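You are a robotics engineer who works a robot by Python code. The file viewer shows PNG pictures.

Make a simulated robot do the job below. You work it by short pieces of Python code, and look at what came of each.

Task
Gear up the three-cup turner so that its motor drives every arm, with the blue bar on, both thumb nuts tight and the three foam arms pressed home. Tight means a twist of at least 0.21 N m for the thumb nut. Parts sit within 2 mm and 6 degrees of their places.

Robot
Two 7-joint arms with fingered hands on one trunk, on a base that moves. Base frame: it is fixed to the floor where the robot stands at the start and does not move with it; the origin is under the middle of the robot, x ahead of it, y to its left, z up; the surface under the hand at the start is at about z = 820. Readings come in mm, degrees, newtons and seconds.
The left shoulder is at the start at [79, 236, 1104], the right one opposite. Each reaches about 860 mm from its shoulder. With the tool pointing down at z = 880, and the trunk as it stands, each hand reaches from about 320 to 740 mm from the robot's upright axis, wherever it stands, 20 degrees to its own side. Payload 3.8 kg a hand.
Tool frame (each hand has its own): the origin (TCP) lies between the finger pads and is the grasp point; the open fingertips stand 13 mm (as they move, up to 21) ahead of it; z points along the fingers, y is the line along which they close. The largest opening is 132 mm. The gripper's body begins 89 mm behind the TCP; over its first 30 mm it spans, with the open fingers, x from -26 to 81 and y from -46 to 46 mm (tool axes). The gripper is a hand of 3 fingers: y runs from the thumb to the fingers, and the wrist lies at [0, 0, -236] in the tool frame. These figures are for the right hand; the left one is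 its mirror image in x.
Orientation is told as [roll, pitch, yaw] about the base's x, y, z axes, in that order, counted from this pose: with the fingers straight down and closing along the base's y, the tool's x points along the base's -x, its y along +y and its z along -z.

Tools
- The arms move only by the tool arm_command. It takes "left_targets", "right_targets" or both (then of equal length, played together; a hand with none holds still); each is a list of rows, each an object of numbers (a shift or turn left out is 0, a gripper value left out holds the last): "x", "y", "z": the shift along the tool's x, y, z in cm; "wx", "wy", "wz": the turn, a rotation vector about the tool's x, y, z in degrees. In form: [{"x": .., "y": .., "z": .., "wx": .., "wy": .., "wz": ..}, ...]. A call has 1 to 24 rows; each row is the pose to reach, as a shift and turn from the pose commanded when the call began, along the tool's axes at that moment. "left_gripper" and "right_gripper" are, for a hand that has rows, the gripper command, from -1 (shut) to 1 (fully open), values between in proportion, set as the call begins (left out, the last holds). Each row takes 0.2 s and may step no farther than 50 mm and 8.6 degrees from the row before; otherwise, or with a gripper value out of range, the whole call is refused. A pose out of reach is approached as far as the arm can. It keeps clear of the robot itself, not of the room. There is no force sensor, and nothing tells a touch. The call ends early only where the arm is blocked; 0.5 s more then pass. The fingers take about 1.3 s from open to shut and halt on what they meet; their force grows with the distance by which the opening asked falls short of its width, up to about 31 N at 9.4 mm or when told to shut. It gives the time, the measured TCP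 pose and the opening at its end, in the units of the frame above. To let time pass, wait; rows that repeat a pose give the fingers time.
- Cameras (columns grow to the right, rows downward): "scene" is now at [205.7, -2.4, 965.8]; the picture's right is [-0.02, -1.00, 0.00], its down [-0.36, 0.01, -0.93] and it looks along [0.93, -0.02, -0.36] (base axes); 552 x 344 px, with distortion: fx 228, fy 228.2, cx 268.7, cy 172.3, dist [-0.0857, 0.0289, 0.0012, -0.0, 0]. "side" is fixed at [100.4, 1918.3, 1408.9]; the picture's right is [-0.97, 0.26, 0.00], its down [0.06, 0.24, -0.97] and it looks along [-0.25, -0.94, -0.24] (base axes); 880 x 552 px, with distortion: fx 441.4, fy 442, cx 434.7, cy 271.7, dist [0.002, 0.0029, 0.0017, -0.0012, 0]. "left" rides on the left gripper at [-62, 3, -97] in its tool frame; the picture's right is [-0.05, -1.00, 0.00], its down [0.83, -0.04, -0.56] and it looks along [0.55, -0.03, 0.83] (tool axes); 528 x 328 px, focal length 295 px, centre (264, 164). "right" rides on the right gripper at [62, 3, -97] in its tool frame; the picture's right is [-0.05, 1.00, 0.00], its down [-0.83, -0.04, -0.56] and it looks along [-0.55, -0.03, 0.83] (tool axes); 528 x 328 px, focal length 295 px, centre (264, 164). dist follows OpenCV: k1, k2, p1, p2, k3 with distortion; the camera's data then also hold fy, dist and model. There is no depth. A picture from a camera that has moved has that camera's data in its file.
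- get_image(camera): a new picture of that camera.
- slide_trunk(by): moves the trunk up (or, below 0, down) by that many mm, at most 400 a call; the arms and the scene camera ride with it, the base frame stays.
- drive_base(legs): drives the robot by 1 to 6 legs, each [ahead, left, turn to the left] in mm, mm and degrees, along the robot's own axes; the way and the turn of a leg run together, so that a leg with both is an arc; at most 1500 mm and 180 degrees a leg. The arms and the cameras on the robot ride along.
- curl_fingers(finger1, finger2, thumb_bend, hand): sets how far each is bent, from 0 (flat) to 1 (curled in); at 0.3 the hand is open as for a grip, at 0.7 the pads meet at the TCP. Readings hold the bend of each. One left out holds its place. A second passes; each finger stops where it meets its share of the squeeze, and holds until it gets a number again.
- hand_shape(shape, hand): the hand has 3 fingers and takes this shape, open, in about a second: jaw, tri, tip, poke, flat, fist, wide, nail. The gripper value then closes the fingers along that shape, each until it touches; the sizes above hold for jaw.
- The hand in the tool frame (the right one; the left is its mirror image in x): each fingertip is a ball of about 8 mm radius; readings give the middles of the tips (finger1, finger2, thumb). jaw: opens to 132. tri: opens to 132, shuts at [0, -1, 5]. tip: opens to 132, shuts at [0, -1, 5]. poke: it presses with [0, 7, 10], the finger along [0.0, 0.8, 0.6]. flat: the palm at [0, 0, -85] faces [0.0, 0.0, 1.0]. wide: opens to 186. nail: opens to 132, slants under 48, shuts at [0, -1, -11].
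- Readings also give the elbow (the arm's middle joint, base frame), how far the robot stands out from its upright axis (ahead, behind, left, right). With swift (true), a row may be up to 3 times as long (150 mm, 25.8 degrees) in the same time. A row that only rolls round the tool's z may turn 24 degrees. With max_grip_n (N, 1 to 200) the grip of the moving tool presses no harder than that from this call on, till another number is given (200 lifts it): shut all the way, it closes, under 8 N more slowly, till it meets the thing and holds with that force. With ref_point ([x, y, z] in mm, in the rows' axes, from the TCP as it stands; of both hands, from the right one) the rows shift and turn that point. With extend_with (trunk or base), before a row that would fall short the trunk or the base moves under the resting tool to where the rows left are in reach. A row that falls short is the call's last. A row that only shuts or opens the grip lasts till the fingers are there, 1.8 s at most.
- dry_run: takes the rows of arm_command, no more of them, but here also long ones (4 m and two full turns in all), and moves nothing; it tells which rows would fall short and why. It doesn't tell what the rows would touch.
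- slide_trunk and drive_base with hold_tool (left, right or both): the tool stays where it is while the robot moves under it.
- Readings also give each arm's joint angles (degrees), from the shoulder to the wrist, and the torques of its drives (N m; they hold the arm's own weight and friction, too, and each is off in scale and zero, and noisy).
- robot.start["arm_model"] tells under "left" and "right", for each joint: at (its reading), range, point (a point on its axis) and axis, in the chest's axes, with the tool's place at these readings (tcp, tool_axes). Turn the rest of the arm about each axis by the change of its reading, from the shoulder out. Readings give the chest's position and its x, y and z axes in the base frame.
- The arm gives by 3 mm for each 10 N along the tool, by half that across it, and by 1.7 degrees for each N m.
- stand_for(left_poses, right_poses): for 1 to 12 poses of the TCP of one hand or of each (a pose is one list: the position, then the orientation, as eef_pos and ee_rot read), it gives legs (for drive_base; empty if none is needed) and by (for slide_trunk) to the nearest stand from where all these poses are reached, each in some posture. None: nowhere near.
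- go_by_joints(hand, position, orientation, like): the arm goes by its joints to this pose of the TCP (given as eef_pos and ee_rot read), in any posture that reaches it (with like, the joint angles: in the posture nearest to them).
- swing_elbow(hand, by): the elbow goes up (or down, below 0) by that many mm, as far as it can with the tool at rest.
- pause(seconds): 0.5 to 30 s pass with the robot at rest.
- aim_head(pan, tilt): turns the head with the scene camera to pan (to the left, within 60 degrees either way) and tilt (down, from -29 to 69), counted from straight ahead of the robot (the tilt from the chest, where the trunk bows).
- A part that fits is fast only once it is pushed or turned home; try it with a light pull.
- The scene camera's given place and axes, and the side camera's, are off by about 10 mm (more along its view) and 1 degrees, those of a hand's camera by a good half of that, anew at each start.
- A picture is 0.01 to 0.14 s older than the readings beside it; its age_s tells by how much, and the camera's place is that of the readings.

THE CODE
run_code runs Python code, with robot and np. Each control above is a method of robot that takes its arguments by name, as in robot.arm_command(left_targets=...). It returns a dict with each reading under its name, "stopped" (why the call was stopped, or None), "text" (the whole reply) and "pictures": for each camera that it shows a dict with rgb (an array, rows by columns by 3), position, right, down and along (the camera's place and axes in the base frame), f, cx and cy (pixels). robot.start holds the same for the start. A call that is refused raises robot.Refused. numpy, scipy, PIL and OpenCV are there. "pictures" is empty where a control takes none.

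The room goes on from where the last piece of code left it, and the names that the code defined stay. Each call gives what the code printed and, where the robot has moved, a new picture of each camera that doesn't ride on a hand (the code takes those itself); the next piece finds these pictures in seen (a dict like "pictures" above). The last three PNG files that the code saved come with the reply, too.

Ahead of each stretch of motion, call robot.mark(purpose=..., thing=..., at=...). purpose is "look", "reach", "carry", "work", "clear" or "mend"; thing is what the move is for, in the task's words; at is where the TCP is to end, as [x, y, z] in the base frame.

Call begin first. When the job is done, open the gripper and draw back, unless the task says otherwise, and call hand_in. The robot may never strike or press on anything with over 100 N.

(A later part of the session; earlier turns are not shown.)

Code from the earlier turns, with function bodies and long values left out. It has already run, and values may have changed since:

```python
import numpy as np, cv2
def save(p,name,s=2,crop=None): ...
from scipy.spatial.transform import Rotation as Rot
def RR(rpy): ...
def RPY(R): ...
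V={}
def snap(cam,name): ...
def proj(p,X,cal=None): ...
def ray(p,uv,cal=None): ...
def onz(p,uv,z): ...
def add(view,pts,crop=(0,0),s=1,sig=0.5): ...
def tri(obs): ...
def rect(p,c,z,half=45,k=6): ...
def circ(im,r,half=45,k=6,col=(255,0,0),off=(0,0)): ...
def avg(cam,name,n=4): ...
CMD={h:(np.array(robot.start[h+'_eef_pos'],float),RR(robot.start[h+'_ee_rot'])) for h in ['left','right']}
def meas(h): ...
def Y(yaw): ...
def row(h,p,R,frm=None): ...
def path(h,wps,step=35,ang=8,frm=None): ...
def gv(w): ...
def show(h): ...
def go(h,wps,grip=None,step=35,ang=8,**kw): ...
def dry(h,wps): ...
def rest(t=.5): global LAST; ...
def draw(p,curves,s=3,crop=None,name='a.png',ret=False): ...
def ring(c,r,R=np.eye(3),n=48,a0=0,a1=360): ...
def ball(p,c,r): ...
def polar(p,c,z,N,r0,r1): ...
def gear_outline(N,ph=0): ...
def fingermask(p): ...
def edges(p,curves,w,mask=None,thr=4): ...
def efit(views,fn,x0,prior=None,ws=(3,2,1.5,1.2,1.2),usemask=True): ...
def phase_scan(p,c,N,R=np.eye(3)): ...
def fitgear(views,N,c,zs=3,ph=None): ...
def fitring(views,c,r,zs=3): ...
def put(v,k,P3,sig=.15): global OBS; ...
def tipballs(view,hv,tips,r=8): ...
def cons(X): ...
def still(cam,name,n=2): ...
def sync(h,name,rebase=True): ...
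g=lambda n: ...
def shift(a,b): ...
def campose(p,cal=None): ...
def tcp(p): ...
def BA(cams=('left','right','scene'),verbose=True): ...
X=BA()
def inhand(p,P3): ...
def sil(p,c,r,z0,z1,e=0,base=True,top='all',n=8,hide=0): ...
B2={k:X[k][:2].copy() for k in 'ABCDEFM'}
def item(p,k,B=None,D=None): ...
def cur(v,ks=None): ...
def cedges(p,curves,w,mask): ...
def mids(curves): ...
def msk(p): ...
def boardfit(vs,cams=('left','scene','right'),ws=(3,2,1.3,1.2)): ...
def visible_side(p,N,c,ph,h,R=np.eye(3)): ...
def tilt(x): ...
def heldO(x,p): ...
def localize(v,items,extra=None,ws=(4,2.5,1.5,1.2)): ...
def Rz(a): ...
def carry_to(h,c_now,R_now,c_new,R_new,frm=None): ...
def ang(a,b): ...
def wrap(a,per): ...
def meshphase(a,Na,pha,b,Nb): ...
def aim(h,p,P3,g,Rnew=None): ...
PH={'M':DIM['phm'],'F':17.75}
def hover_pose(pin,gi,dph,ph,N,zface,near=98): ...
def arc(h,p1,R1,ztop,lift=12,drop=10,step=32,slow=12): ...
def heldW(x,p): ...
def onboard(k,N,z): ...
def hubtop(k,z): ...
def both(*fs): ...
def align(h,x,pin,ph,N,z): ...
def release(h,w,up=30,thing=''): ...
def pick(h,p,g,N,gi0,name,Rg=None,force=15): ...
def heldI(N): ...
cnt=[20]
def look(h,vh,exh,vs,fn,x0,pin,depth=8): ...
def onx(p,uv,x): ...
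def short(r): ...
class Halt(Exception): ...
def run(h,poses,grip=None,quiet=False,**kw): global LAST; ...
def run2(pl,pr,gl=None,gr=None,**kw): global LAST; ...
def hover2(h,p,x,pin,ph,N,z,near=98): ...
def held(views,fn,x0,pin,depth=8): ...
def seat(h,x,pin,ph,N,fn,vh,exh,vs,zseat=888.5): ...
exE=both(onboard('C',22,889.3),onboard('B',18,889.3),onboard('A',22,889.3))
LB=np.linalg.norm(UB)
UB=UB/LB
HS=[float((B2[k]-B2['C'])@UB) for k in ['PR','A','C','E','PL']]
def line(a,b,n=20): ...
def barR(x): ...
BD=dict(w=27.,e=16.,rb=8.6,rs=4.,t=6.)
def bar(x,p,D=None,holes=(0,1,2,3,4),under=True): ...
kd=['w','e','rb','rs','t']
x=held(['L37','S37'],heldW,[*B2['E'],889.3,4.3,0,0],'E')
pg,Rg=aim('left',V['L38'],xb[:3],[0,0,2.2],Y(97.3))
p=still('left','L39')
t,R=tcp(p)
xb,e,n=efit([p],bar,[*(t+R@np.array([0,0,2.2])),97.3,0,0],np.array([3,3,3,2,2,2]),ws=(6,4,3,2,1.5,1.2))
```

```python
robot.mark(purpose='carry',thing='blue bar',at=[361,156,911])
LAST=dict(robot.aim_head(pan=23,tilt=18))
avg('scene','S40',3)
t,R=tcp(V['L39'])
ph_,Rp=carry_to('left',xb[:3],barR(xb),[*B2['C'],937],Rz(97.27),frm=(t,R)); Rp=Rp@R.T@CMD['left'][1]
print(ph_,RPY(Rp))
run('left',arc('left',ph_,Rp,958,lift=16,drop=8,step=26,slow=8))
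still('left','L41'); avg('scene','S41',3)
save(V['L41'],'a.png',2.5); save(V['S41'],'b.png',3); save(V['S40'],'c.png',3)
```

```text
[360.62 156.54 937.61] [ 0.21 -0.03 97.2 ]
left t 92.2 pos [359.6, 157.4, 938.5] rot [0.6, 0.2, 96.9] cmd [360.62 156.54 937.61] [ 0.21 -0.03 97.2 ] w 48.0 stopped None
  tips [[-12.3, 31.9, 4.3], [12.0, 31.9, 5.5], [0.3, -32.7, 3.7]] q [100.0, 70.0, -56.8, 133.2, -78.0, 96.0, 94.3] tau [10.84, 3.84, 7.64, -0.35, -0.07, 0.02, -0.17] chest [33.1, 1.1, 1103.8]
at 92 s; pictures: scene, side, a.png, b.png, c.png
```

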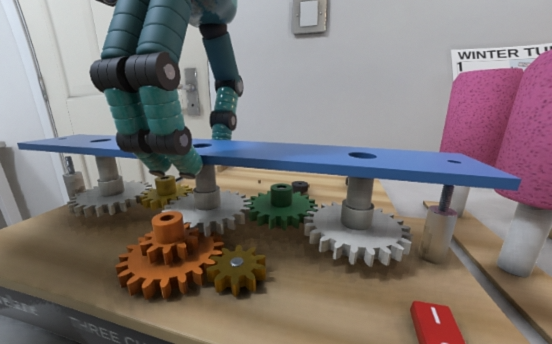

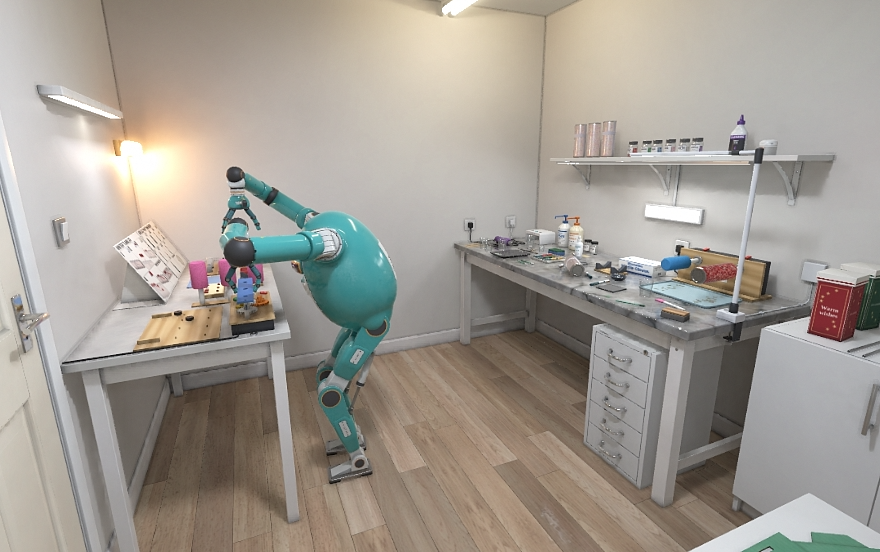

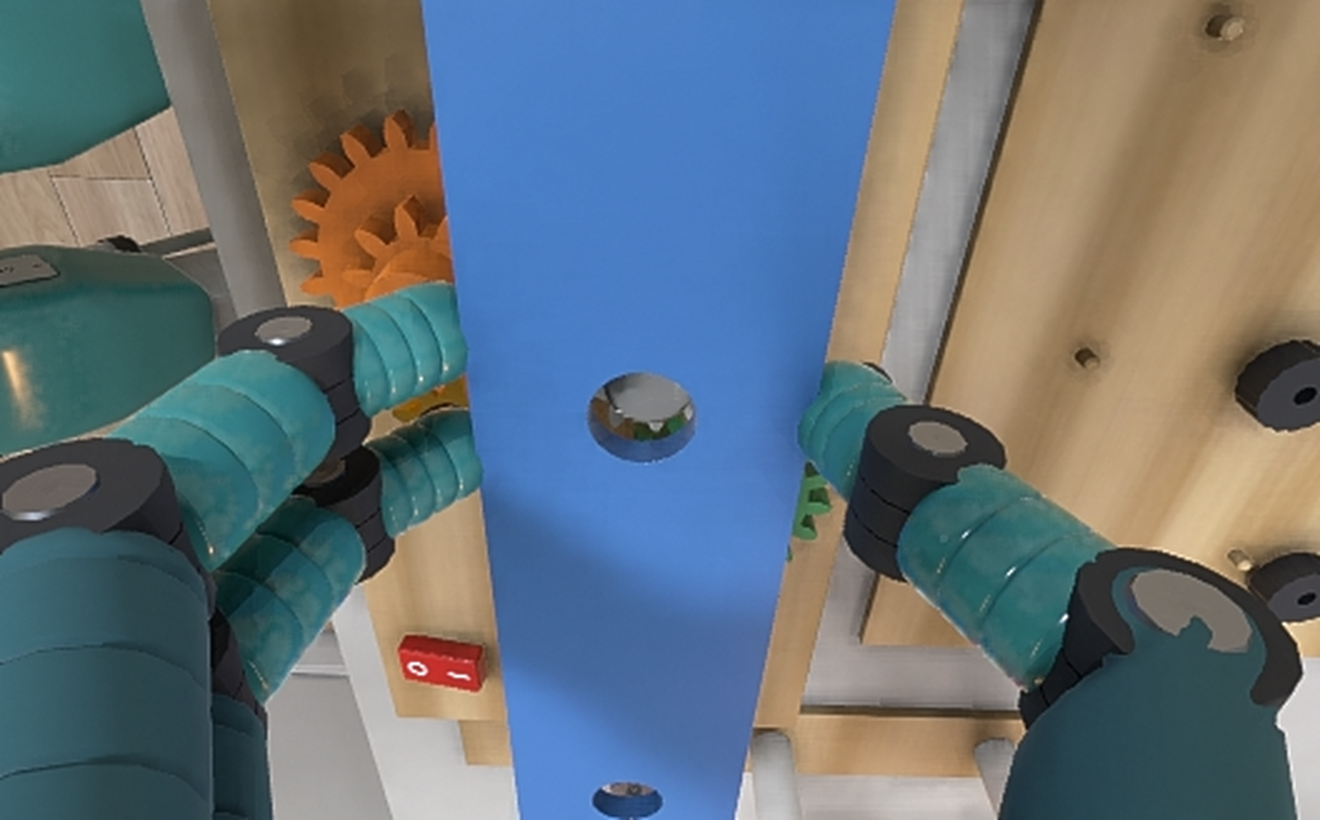

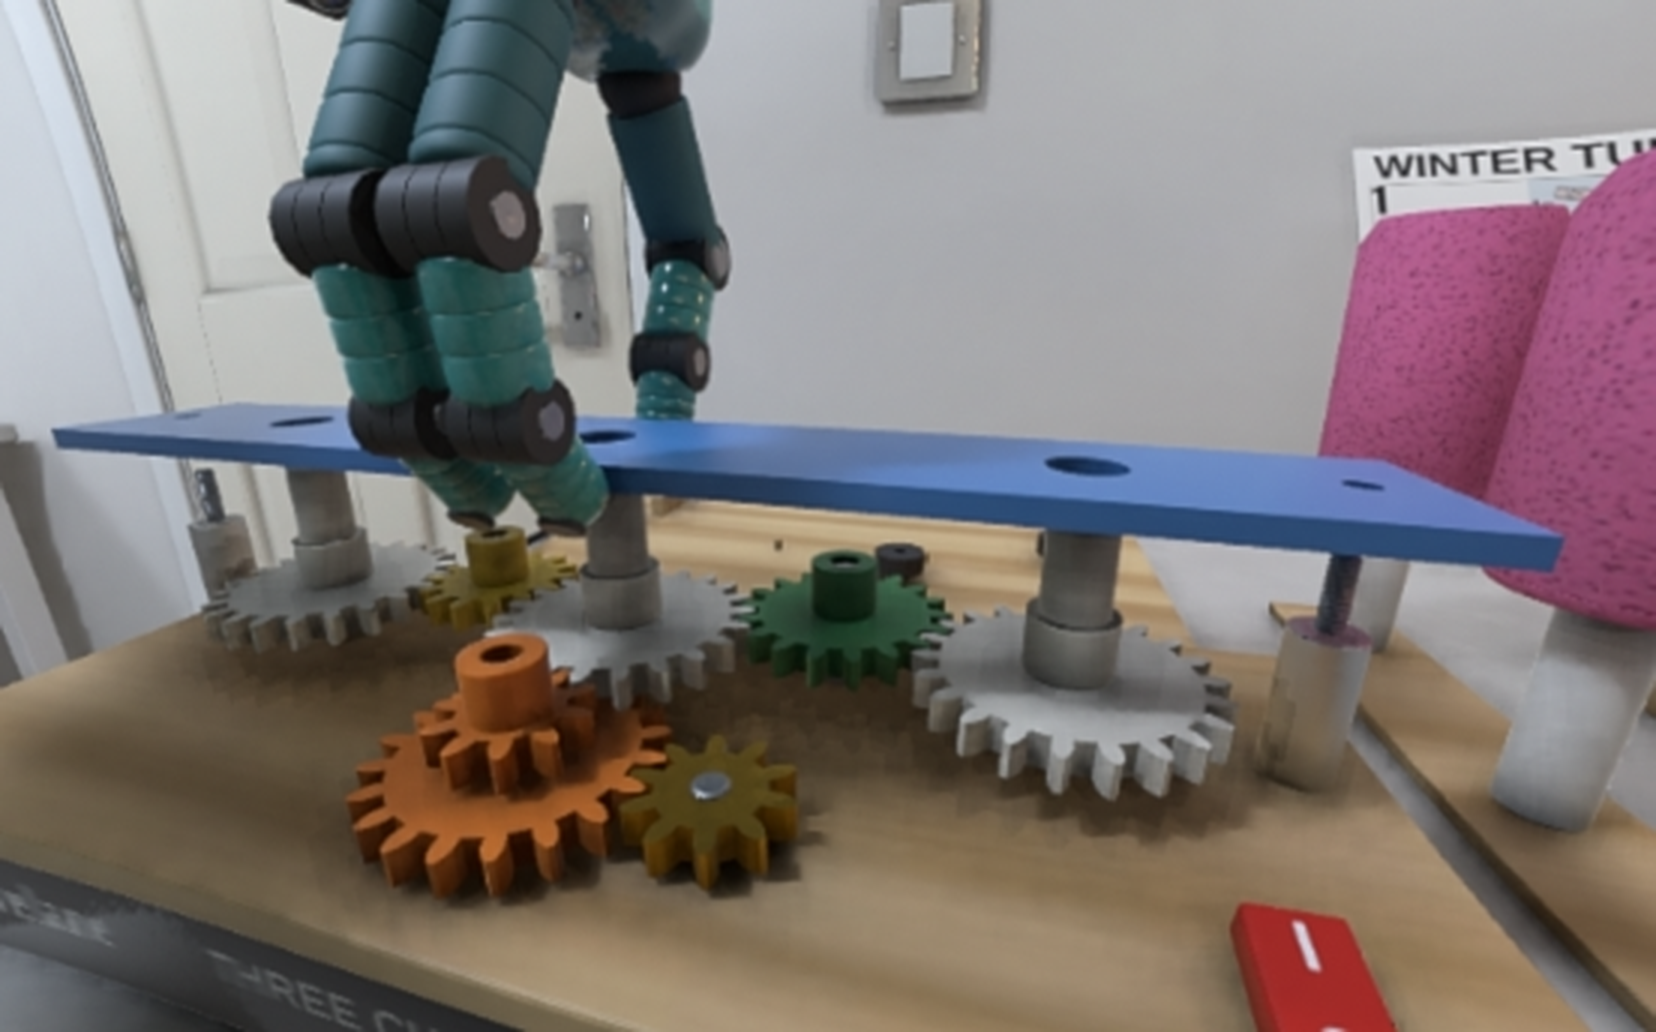

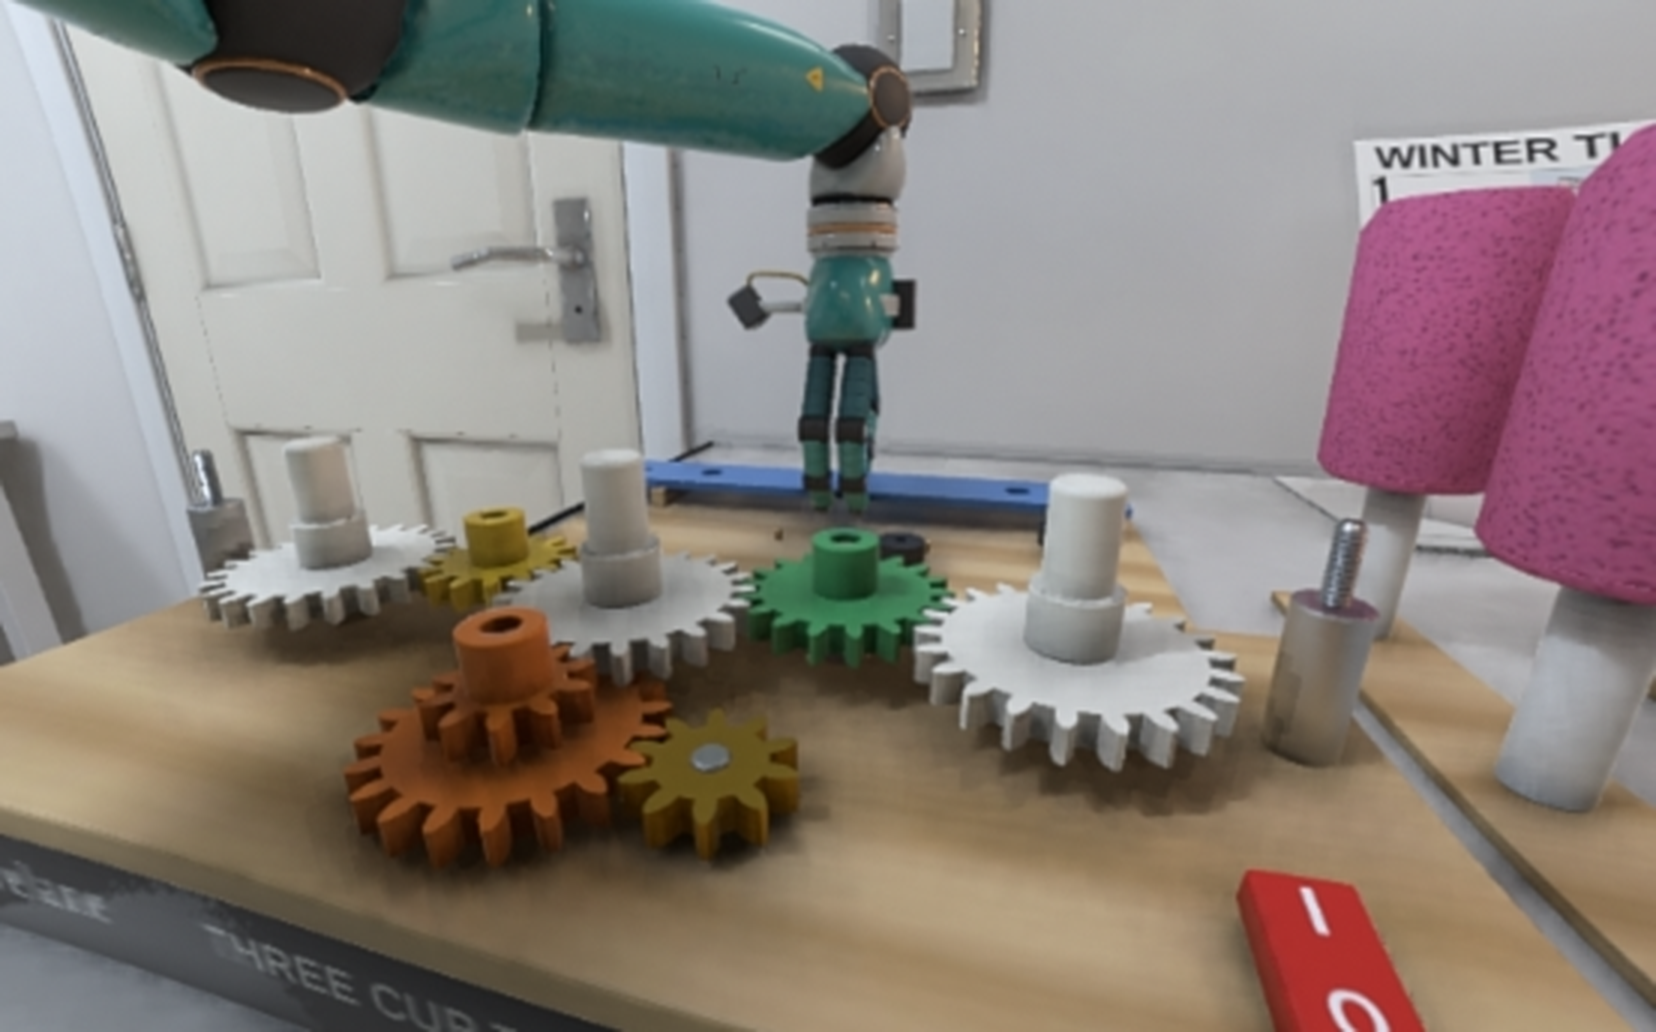

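```python
UN=np.array([UB[1],-UB[0]])   # across the board, away from the robot
def bp(s,n,z): return np.r_[B2['C']+UB*s+UN*n,z]
def edgeL(n0,n1,z,s0=-180,s1=70,k=50): return line(bp(s0,n0,z),bp(s1,n1,z),k)
def edgeS(s0,s1,z,n0=-85,n1=55,k=30): return line(bp(s0,n0,z),bp(s1,n1,z),k)
for k in ['cFL','cNL','cNR']: d=X[k][:2]-B2['C']; print(k,d@UB,d@UN)
def bedges(x,p=None): return [edgeL(x[0],x[1],868.5),edgeL(x[2],x[3],868.5),edgeS(x[4],x[5],868.5),edgeL(x[6],x[7],826,-170,60)]
p=V['L11']
for uv in [(955,5),(775,700),(228,5),(295,340),(440,698),(760,712),(1035,5),(895,445)]:
    q=onz(p,np.array(uv)/2.5,868.5 if uv[0]<1000 and uv!=(895,445) else 826)[:2]-B2['C']; print(uv,q@UB,q@UN)
```

```text
cFL 175.00012828014204 57.8936320874245
cNL 174.20151547060516 -89.2419249945274
cNR -183.38653444439086 -89.44999021134652
(955, 5) 55.50172137242846 59.022613652247344
(775, 700) -174.71453099915084 59.796927053012425
(228, 5) 43.99948199743343 -89.0515593735253
(295, 340) -33.563298669304054 -90.41246721377566
(440, 698) -183.511710738783 -65.60860908973412
(760, 712) -182.49649350396476 55.30603194835533
(1035, 5) 54.76393596663668 94.4164583544278
(895, 445) -84.34507927231935 93.84066194674466
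at 92 s; pictures: none, as the robot has not moved
```

```python
xe,e,n=efit([V['L11'],V['L13'],V['L14']],bedges,[59.8,59,-90,-89.5,-183.5,-182.5,94,94.4],np.ones(8)*2,ws=(3,2,1.5,1.2)); print(xe,e,n)
def exEdges(p): return bedges(xe)
def clipF(p):
    o=gear_outline(20,PH['F']); q=o[:,:2]@UN; idx=np.where(q<13)[0]
    segs=np.split(idx,np.where(np.diff(idx)>1)[0]+1); return [o[s]+[*B2['F'],879.3] for s in segs if len(s)>1]
NT=dict(A=22,B=18,C=22,D=14,E=22,F=20)
def nearteeth(k,lim=-.1):
    def f(p):
        c=np.array([*B2[k],879.3 if k=='F' else 889.3]); o=gear_outline(NT[k],PH[k]); d=campose(p)[1][:2]-B2[k]; d=d/np.linalg.norm(d)
        idx=np.where(o[:,:2]@d>lim*1.5*NT[k])[0]
        return [o[s]+c for s in np.split(idx,np.where(np.diff(idx)>1)[0]+1) if len(s)>1]+visible_side(p,NT[k],c,PH[k],7.9)
    return f
def shafts(p,z1=925.6,ks='ACE',top='far'): return [c for k in ks for c in sil(p,B2[k],7.95,903,z1,1.5 if top else 0,base=False,top=top)]
exS=both(nearteeth('A'),nearteeth('F'),nearteeth('B'),nearteeth('E'))
localize('S40',['PL','PR','M'],both(exS,shafts))
localize('S41',['PL','PR','M'],exS)
localize('L41',[],both(exEdges,clipF))
def barfit(vs,x0):
    for v in [vs[:1],vs[1:],vs]:
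        x,e,n=efit([V[q] for q in v],bar,x0,np.array([3,3,3,2,2,2]),ws=(4,3,2,1.5,1.2,1.2))
        R=barR(x); print(v,x,round(e,2),n)
        print('   offsets (along,across,z):',[np.round([((h-np.r_[B2[k],0])[:2])@UB,((h-np.r_[B2[k],0])[:2])@UN,h[2]],1).tolist() for k,s in zip(['PR','A','C','E','PL'],HS) for h in [x[:3]+R@np.array([s,0,-6])]])
    return x
xb=barfit(['L41','S41'],[*B2['C'],937.5,97.1,0,0])
draw(V['S41'],bar(xb,V['S41'])+cur('S41')+exS(V['S41']),3,name='a.png'); draw(V['L41'],bar(xb,V['L41'])+exEdges(0)+clipF(0),3,name='b.png'); draw(V['S40'],cur('S40')+exS(V['S40'])+shafts(V['S40']),3.5,(50,120,500,300),name='c.png')
```

```text
[  59.92   58.81  -89.53  -90.01 -184.4  -184.51   94.77   94.52] 0.20102849459725697 342
S40 d [-0.14 -0.18  0.1  -0.01 -0.06 -0.01] res 0.24 1285
S41 d [-0.01 -0.07  0.1  -0.04 -0.03 -0.02] res 0.26 1188
L41 d [-1.38  1.59  0.62 -0.01 -0.04 -0.05] res 0.15 232
['L41'] [359.4  157.43 938.1   96.86   0.71  -0.39] 0.13 98
   offsets (along,across,z): [[1.3, -2.2, 930.2], [1.3, -1.9, 930.8], [1.3, -1.1, 932.1], [1.3, -0.3, 933.3], [1.3, 0.1, 933.9]]
['S41'] [360.3  157.37 938.1   96.84   0.61  -0.36] 0.17 287
   offsets (along,across,z): [[1.1, -1.4, 930.5], [1.1, -1.0, 931.0], [1.1, -0.2, 932.1], [1.1, 0.6, 933.1], [1.1, 1.0, 933.6]]
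Traceback (most recent call last):
  File "code57", line 25, in <module>
    xb=barfit(['L41','S41'],[*B2['C'],937.5,97.1,0,0])
  File "code57", line 21, in barfit
    x,e,n=efit([V[q] for q in v],bar,x0,np.array([3,3,3,2,2,2]),ws=(4,3,2,1.5,1.2,1.2))
          ~~~~^^^^^^^^^^^^^^^^^^^^^^^^^^^^^^^^^^^^^^^^^^^^^^^^^^^^^^^^^^^^^^^^^^^^^^^^^
  File "code12", line 53, in efit
    s=least_squares(f,x,loss='cauchy'); x=s.x
ValueError: could not broadcast input array from shape (542,) into shape (602,)
at 92 s; pictures: none, as the robot has not moved
```

```python
def bar(x,p,D=None,holes=(0,1,2,3,4)):
    D=D or BD; R=barR(x); c=np.array(x[:3]); T=lambda q:c+np.asarray(q,float)@R.T
    a,b,w=HS[0]-D['e'],HS[4]+D['e'],D['w']
    out=[T(line([a,w,0],[b,w,0],60)),T(line([a,-w,0],[b,-w,0],60)),T(line([a,-w,0],[a,w,0],14)),T(line([b,-w,0],[b,w,0],14))]
    for i in holes: out.append(T(ring([HS[i],0,0],D['rs'] if i in(0,4) else D['rb'],n=24)))
    if p['cam']=='scene':
        out+=[T(line([a,w,-6],[b,w,-6],60)),T(line([a,w,0],[a,w,-6],6)),T(line([b,w,0],[b,w,-6],6))]
    return out
xb=barfit(['L41','S41'],[*B2['C'],937.5,97.1,0,0])
draw(V['S41'],bar(xb,V['S41'])+cur('S41')+exS(V['S41']),3,name='a.png'); draw(V['L41'],bar(xb,V['L41'])+exEdges(0)+clipF(0),3,name='b.png'); draw(V['S40'],cur('S40')+exS(V['S40'])+shafts(V['S40']),3.5,(50,120,500,300),name='c.png')
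```

```text
['L41'] [359.4  157.43 938.1   96.86   0.71  -0.39] 0.13 98
   offsets (along,across,z): [[1.3, -2.2, 930.2], [1.3, -1.9, 930.8], [1.3, -1.1, 932.1], [1.3, -0.3, 933.3], [1.3, 0.1, 933.9]]
['S41'] [360.34 157.37 938.09  96.95   0.63  -0.38] 0.18 300
   offsets (along,across,z): [[1.1, -1.1, 930.4], [1.1, -0.8, 930.9], [1.1, -0.1, 932.1], [1.1, 0.5, 933.1], [1.1, 0.7, 933.7]]
['L41', 'S41'] [359.42 157.58 938.25  96.87   0.6   -0.24] 0.21 383
   offsets (along,across,z): [[1.5, -2.2, 930.6], [1.4, -1.8, 931.1], [1.4, -1.0, 932.2], [1.4, -0.3, 933.3], [1.4, 0.0, 933.8]]
at 92 s; pictures: a.png, b.png, c.png
```

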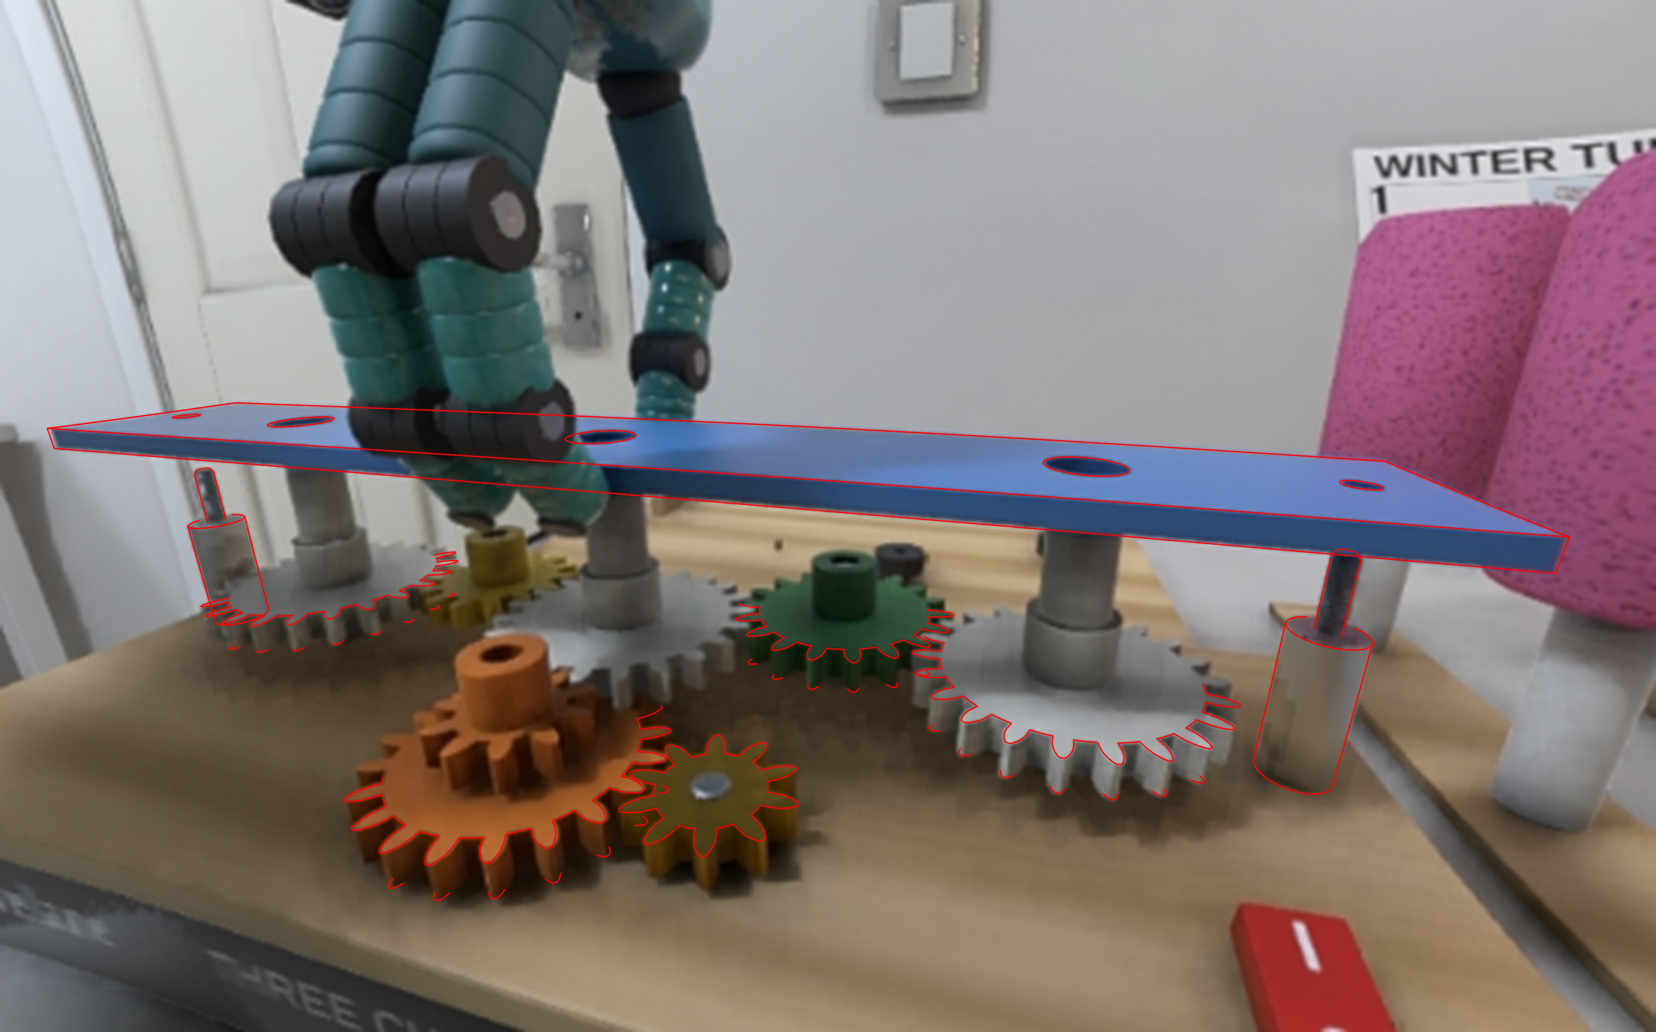

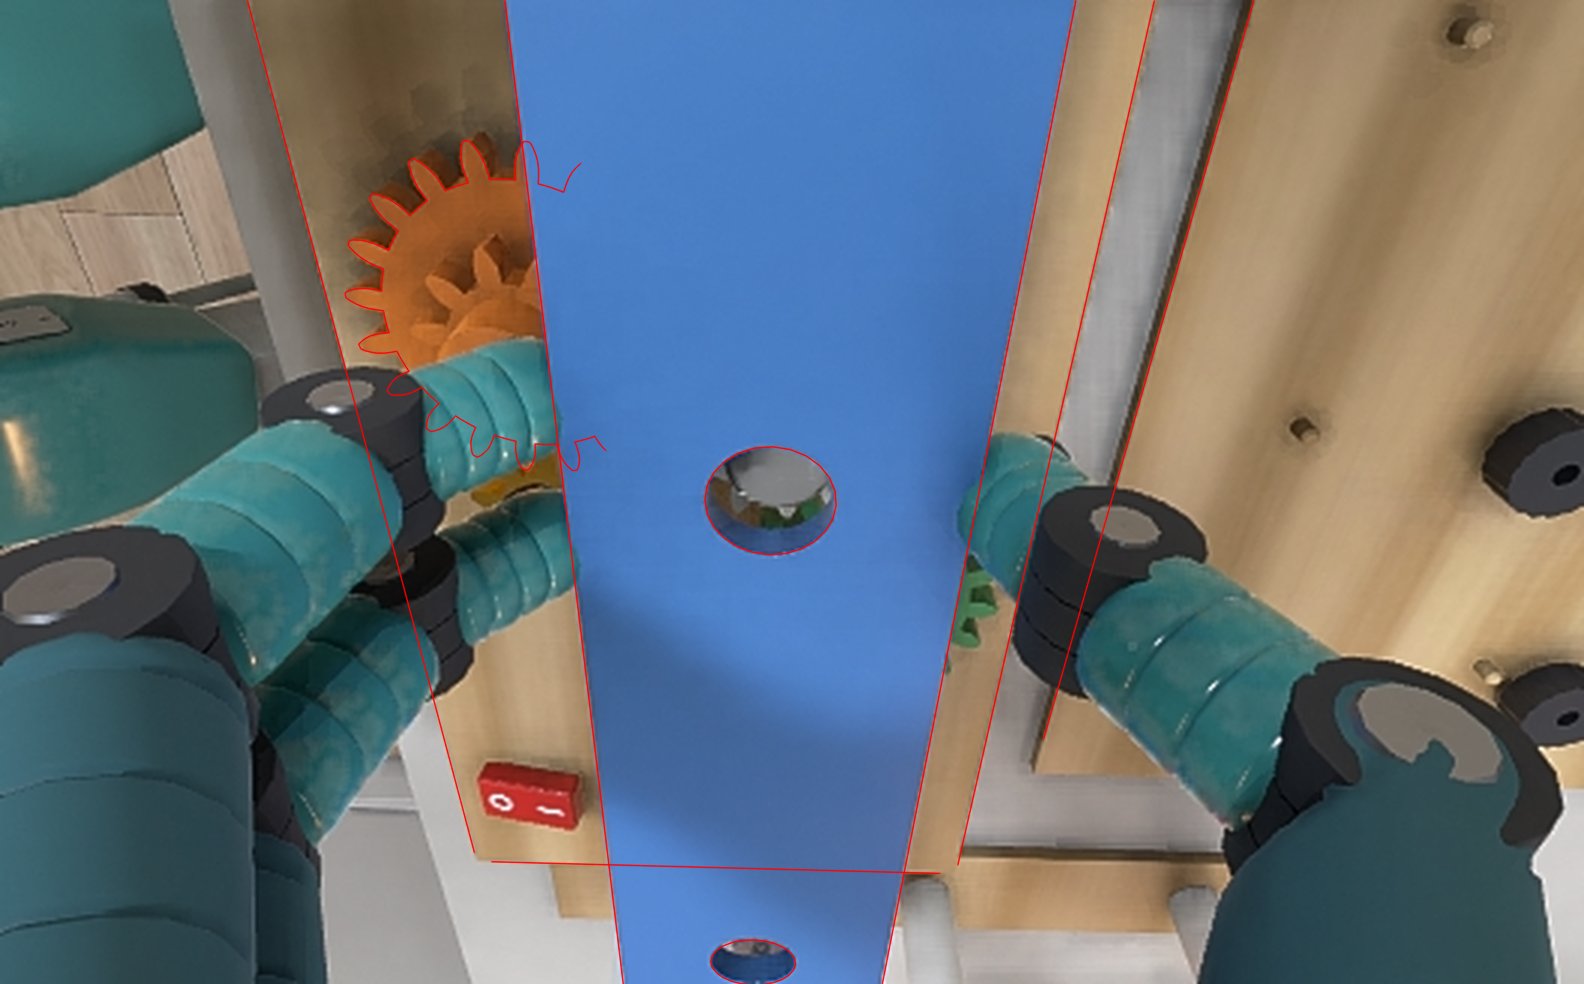

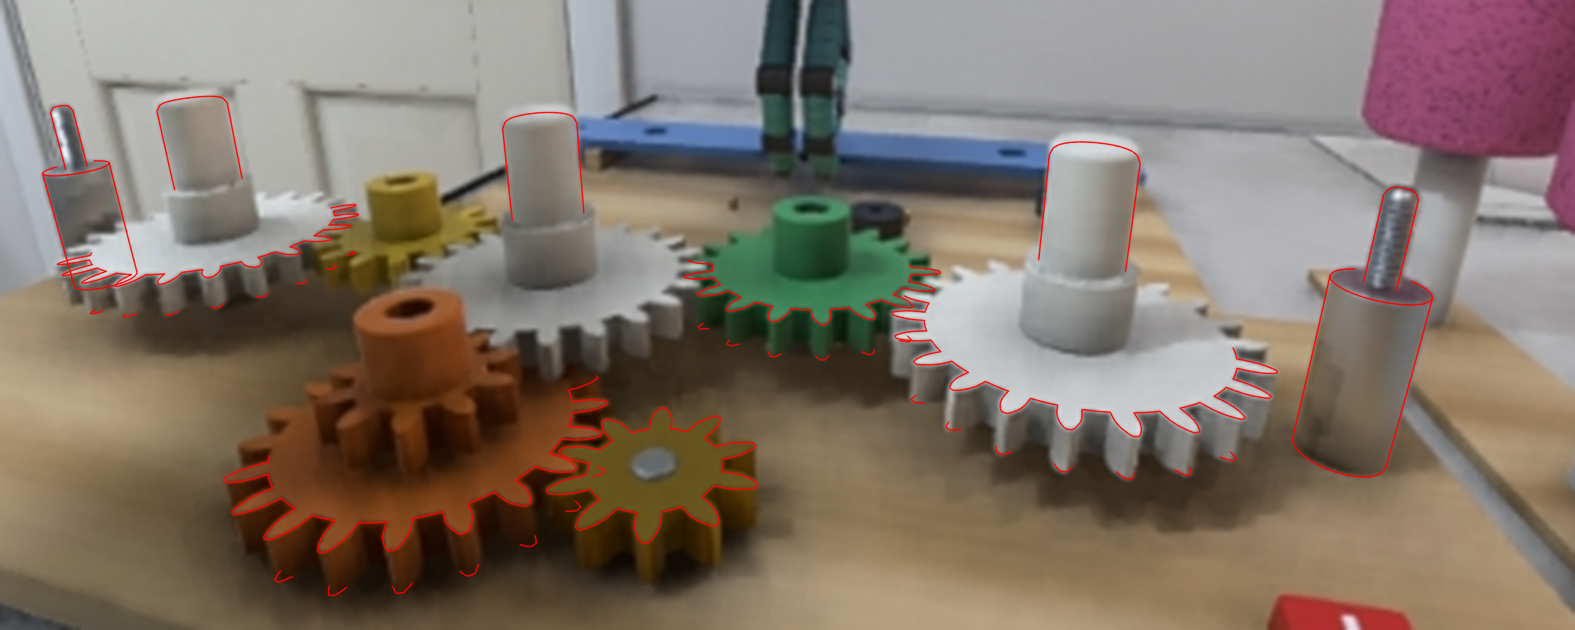

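```python
BD['e']=16.1
def lookbar(x0):
    cnt[0]+=1; a,b='H%d'%cnt[0],'S%d'%cnt[0]
    still('left',a); avg('scene',b,2); V[b]['d']=V['S41']['d'].copy()
    localize(b,['PL','PR','M'],exS); localize(a,[],both(exEdges,clipF))
    return barfit([a,b],x0),a,b
Rt=barR(xb)
c=np.r_[B2['C']+.25*(xb[:2]-B2['C']),xb[2]-2.8]
go('left',[carry_to('left',xb[:3],Rt,c,Rz(.38)@Rt)],quiet=True)
xb,a,b=lookbar([*c,97.25,xb[4],xb[5]])
```

```text
S37 d [-0.09 -0.02  0.08 -0.03 -0.03 -0.03] res 0.25 1183
H37 d [-0.87 -0.71  0.59  0.03 -0.04  0.  ] res 0.17 246
['H37'] [361.04 156.75 935.81  97.34   0.7   -0.18] 0.13 99
   offsets (along,across,z): [[0.4, 0.6, 927.9], [0.4, 0.6, 928.5], [0.4, 0.4, 929.8], [0.4, 0.3, 931.0], [0.4, 0.3, 931.6]]
['S37'] [361.3  156.73 935.84  97.3    0.61  -0.25] 0.17 306
   offsets (along,across,z): [[0.4, 0.8, 928.2], [0.4, 0.8, 928.7], [0.4, 0.7, 929.8], [0.4, 0.7, 930.9], [0.4, 0.6, 931.4]]
['H37', 'S37'] [361.04 156.81 935.88  97.32   0.61  -0.2 ] 0.18 395
   offsets (along,across,z): [[0.5, 0.6, 928.2], [0.5, 0.6, 928.7], [0.5, 0.5, 929.9], [0.5, 0.4, 930.9], [0.5, 0.3, 931.5]]
at 93 s; pictures: scene, side
```

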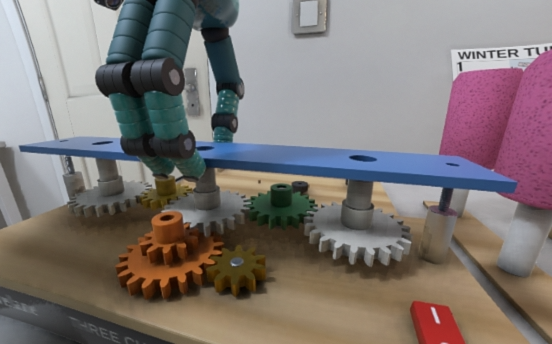

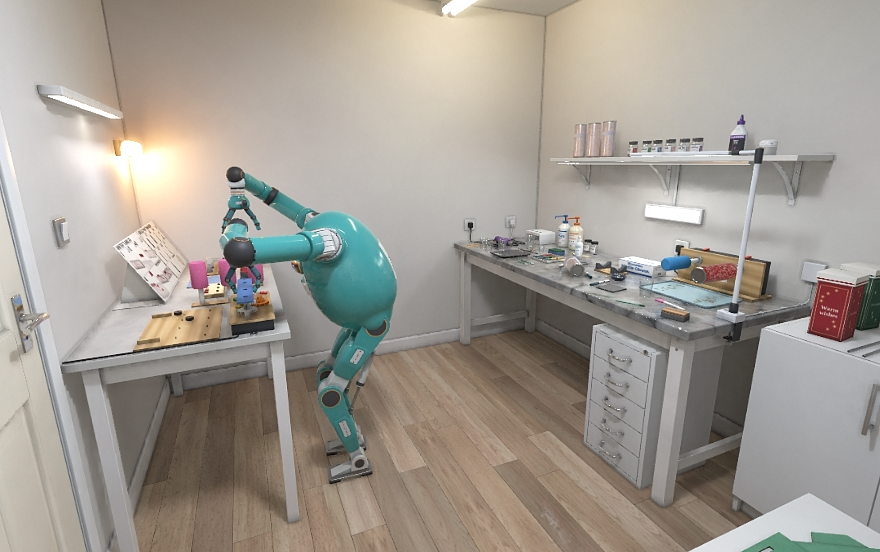

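```python
p0,Rc=CMD['left']; d=np.r_[-.35*UB-.35*UN,0]
go('left',[(p0+d+[0,0,-2.5],Rc,2.5),(p0+d+[0,0,-13],Rc,3)])
xb,a,b=lookbar([*B2['C'],xb[2]-13,97.27,xb[4],xb[5]])
save(V[a],'a.png',2.5); save(V[b],'b.png',3)
```

```text
left t 94.4 pos [361.4, 156.4, 923.5] rot [0.5, 0.2, 97.4] cmd [361.26 155.23 921.81] [ 0.21 -0.03 97.58] w 48.0 stopped None
  tips [[-12.3, 31.9, 4.3], [12.0, 31.9, 5.5], [0.3, -32.7, 3.7]] q [98.2, 69.5, -57.9, 133.5, -80.7, 94.9, 94.6] tau [9.96, 3.92, 7.75, 0.12, -0.22, -0.04, -0.06] chest [33.0, 1.0, 1103.8]
S38 d [-0.17 -0.01  0.21 -0.07 -0.01 -0.05] res 0.27 1109
H38 d [-1.23  0.12 -0.15 -0.01 -0.06 -0.1 ] res 0.19 257
['H38'] [360.82 157.34 922.96  97.28   0.63  -0.42] 0.11 89
   offsets (along,across,z): [[1.0, 0.4, 915.3], [1.0, 0.3, 915.8], [1.0, 0.3, 917.0], [1.0, 0.3, 918.0], [1.0, 0.3, 918.5]]
['S38'] [361.43 156.95 922.94  97.32   0.55  -0.31] 0.22 307
   offsets (along,across,z): [[0.6, 1.0, 915.5], [0.6, 1.0, 915.9], [0.6, 0.9, 916.9], [0.5, 0.8, 917.9], [0.5, 0.7, 918.3]]
['H38', 'S38'] [360.87 157.34 923.03  97.26   0.49  -0.15] 0.22 379
   offsets (along,across,z): [[1.0, 0.3, 915.7], [1.0, 0.3, 916.1], [1.0, 0.3, 917.0], [1.0, 0.4, 917.9], [1.0, 0.4, 918.3]]
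at 94 s; pictures: scene, side, a.png, b.png
```

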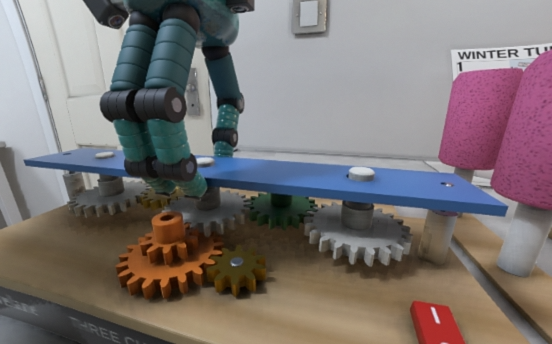

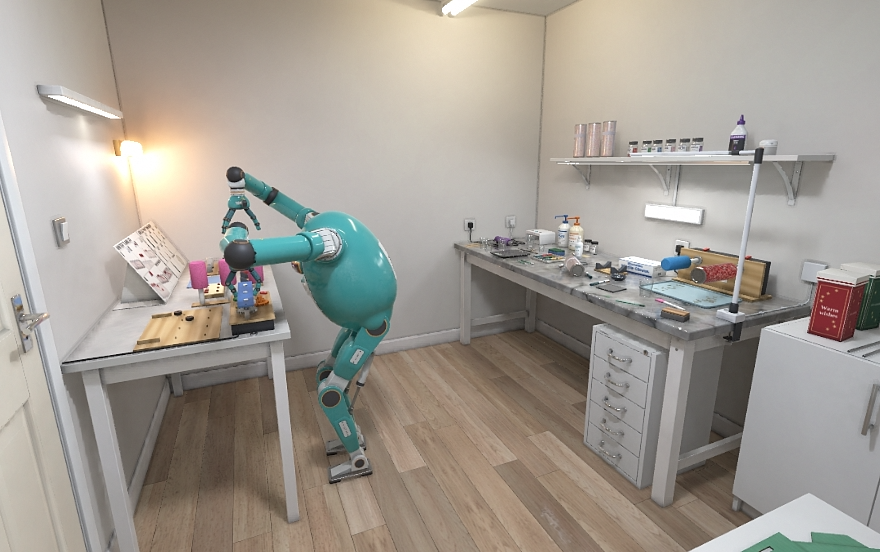

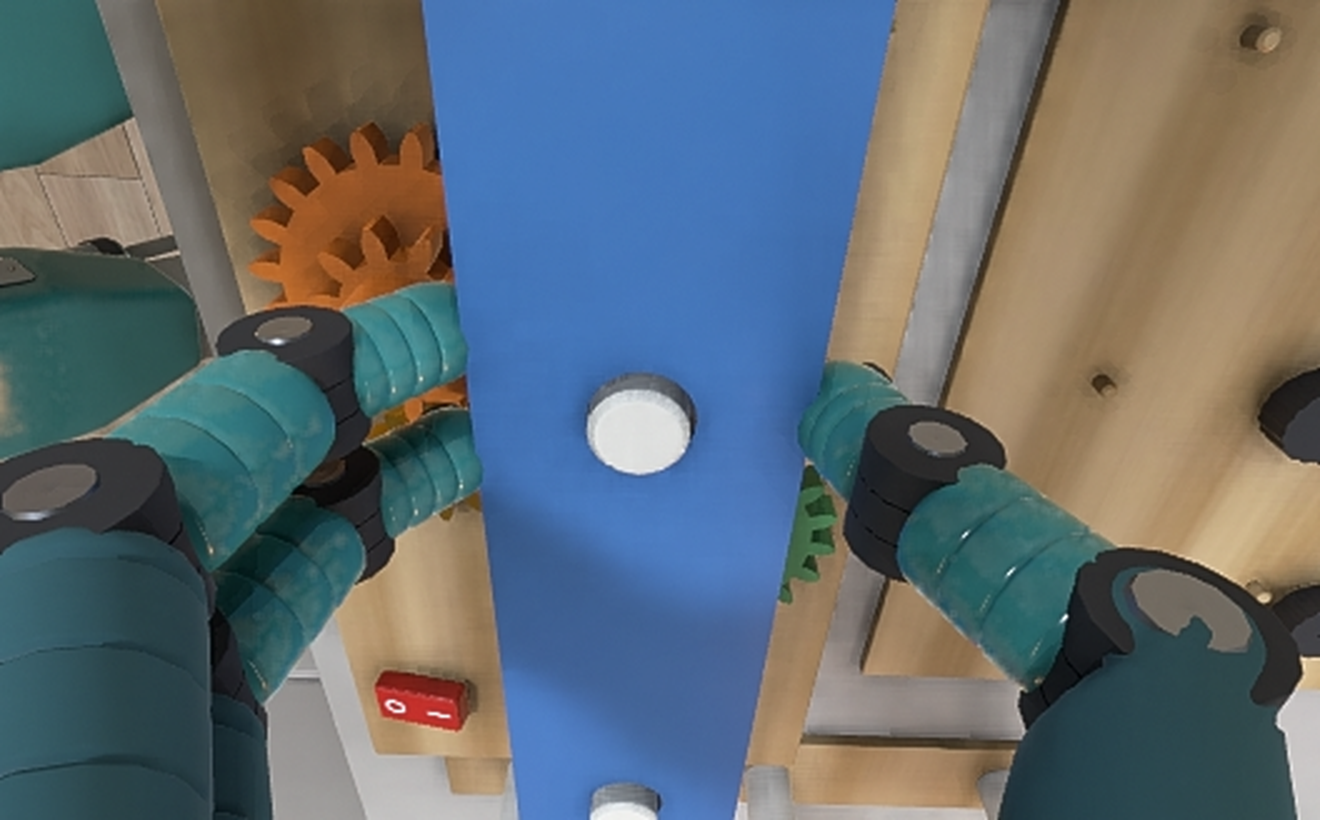

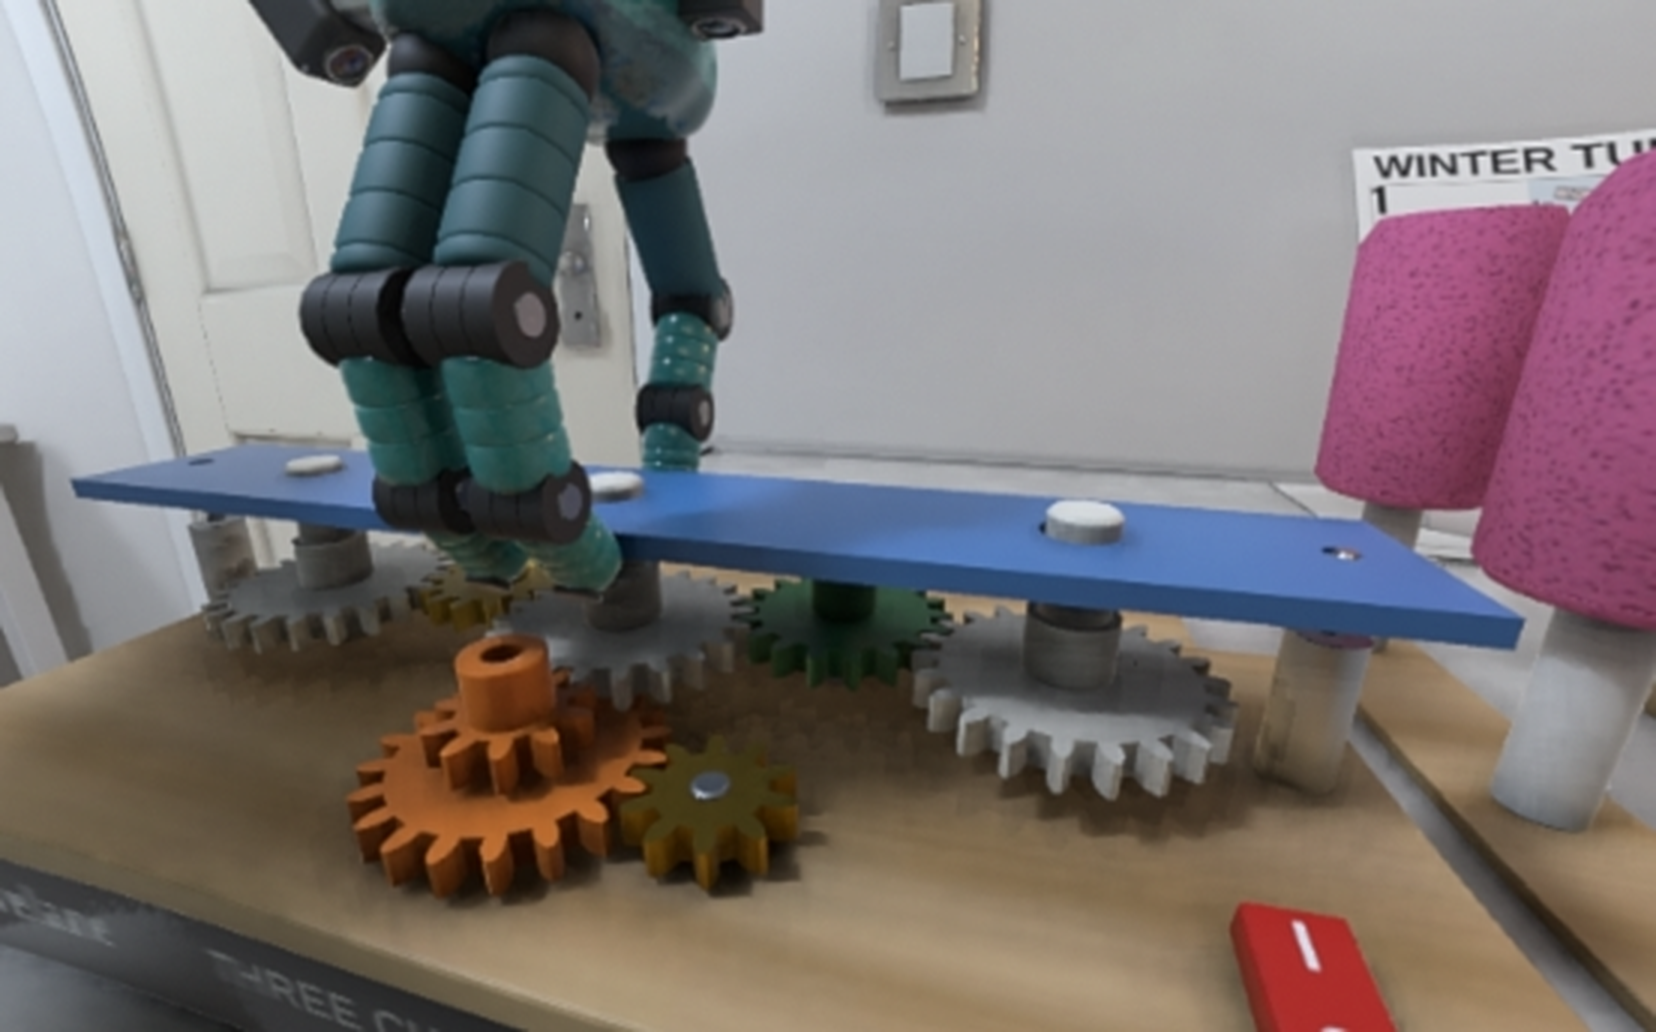

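```python
p0,Rc=CMD['left']; d=np.r_[-.8*UB-.3*UN,0]
go('left',[(p0+d+[0,0,-13.4],Rc,3.5)])
xb,a,b=lookbar([*B2['C'],910.2,97.27,0.2,0])
save(V[a],'a.png',2.5); save(V[b],'b.png',3)
```

```text
left t 95.5 pos [361.0, 156.2, 911.0] rot [0.5, 0.3, 97.4] cmd [361.06 154.4  908.41] [ 0.21 -0.03 97.58] w 48.0 stopped None
  tips [[-12.3, 31.9, 4.3], [12.0, 31.9, 5.5], [0.3, -32.7, 3.7]] q [96.7, 69.0, -58.8, 133.8, -82.8, 94.1, 94.8] tau [9.95, 4.97, 7.47, 0.78, -0.04, 0.1, -0.07] chest [33.1, 1.0, 1103.8]
S39 d [-0.06 -0.04  0.36 -0.07  0.05 -0.03] res 0.28 1000
H39 d [-1.37 -0.04 -0.03  0.06 -0.11  0.03] res 0.15 240
['H39'] [360.75 156.39 910.37  97.35   0.17  -0.28] 0.14 88
   offsets (along,across,z): [[0.0, 0.4, 904.0], [0.0, 0.3, 904.1], [0.0, 0.1, 904.4], [0.0, -0.0, 904.6], [0.0, -0.1, 904.7]]
['S39'] [361.29 155.98 910.15  97.4    0.03  -0.24] 0.14 282
   offsets (along,across,z): [[-0.4, 1.0, 904.2], [-0.4, 0.8, 904.2], [-0.4, 0.6, 904.2], [-0.4, 0.4, 904.2], [-0.4, 0.3, 904.2]]
['H39', 'S39'] [360.83 156.34 910.26  97.31  -0.04  -0.1 ] 0.19 368
   offsets (along,across,z): [[-0.0, 0.3, 904.4], [-0.0, 0.3, 904.4], [-0.0, 0.2, 904.3], [-0.0, 0.1, 904.2], [-0.0, 0.1, 904.1]]
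at 96 s; pictures: scene, side, a.png, b.png
```

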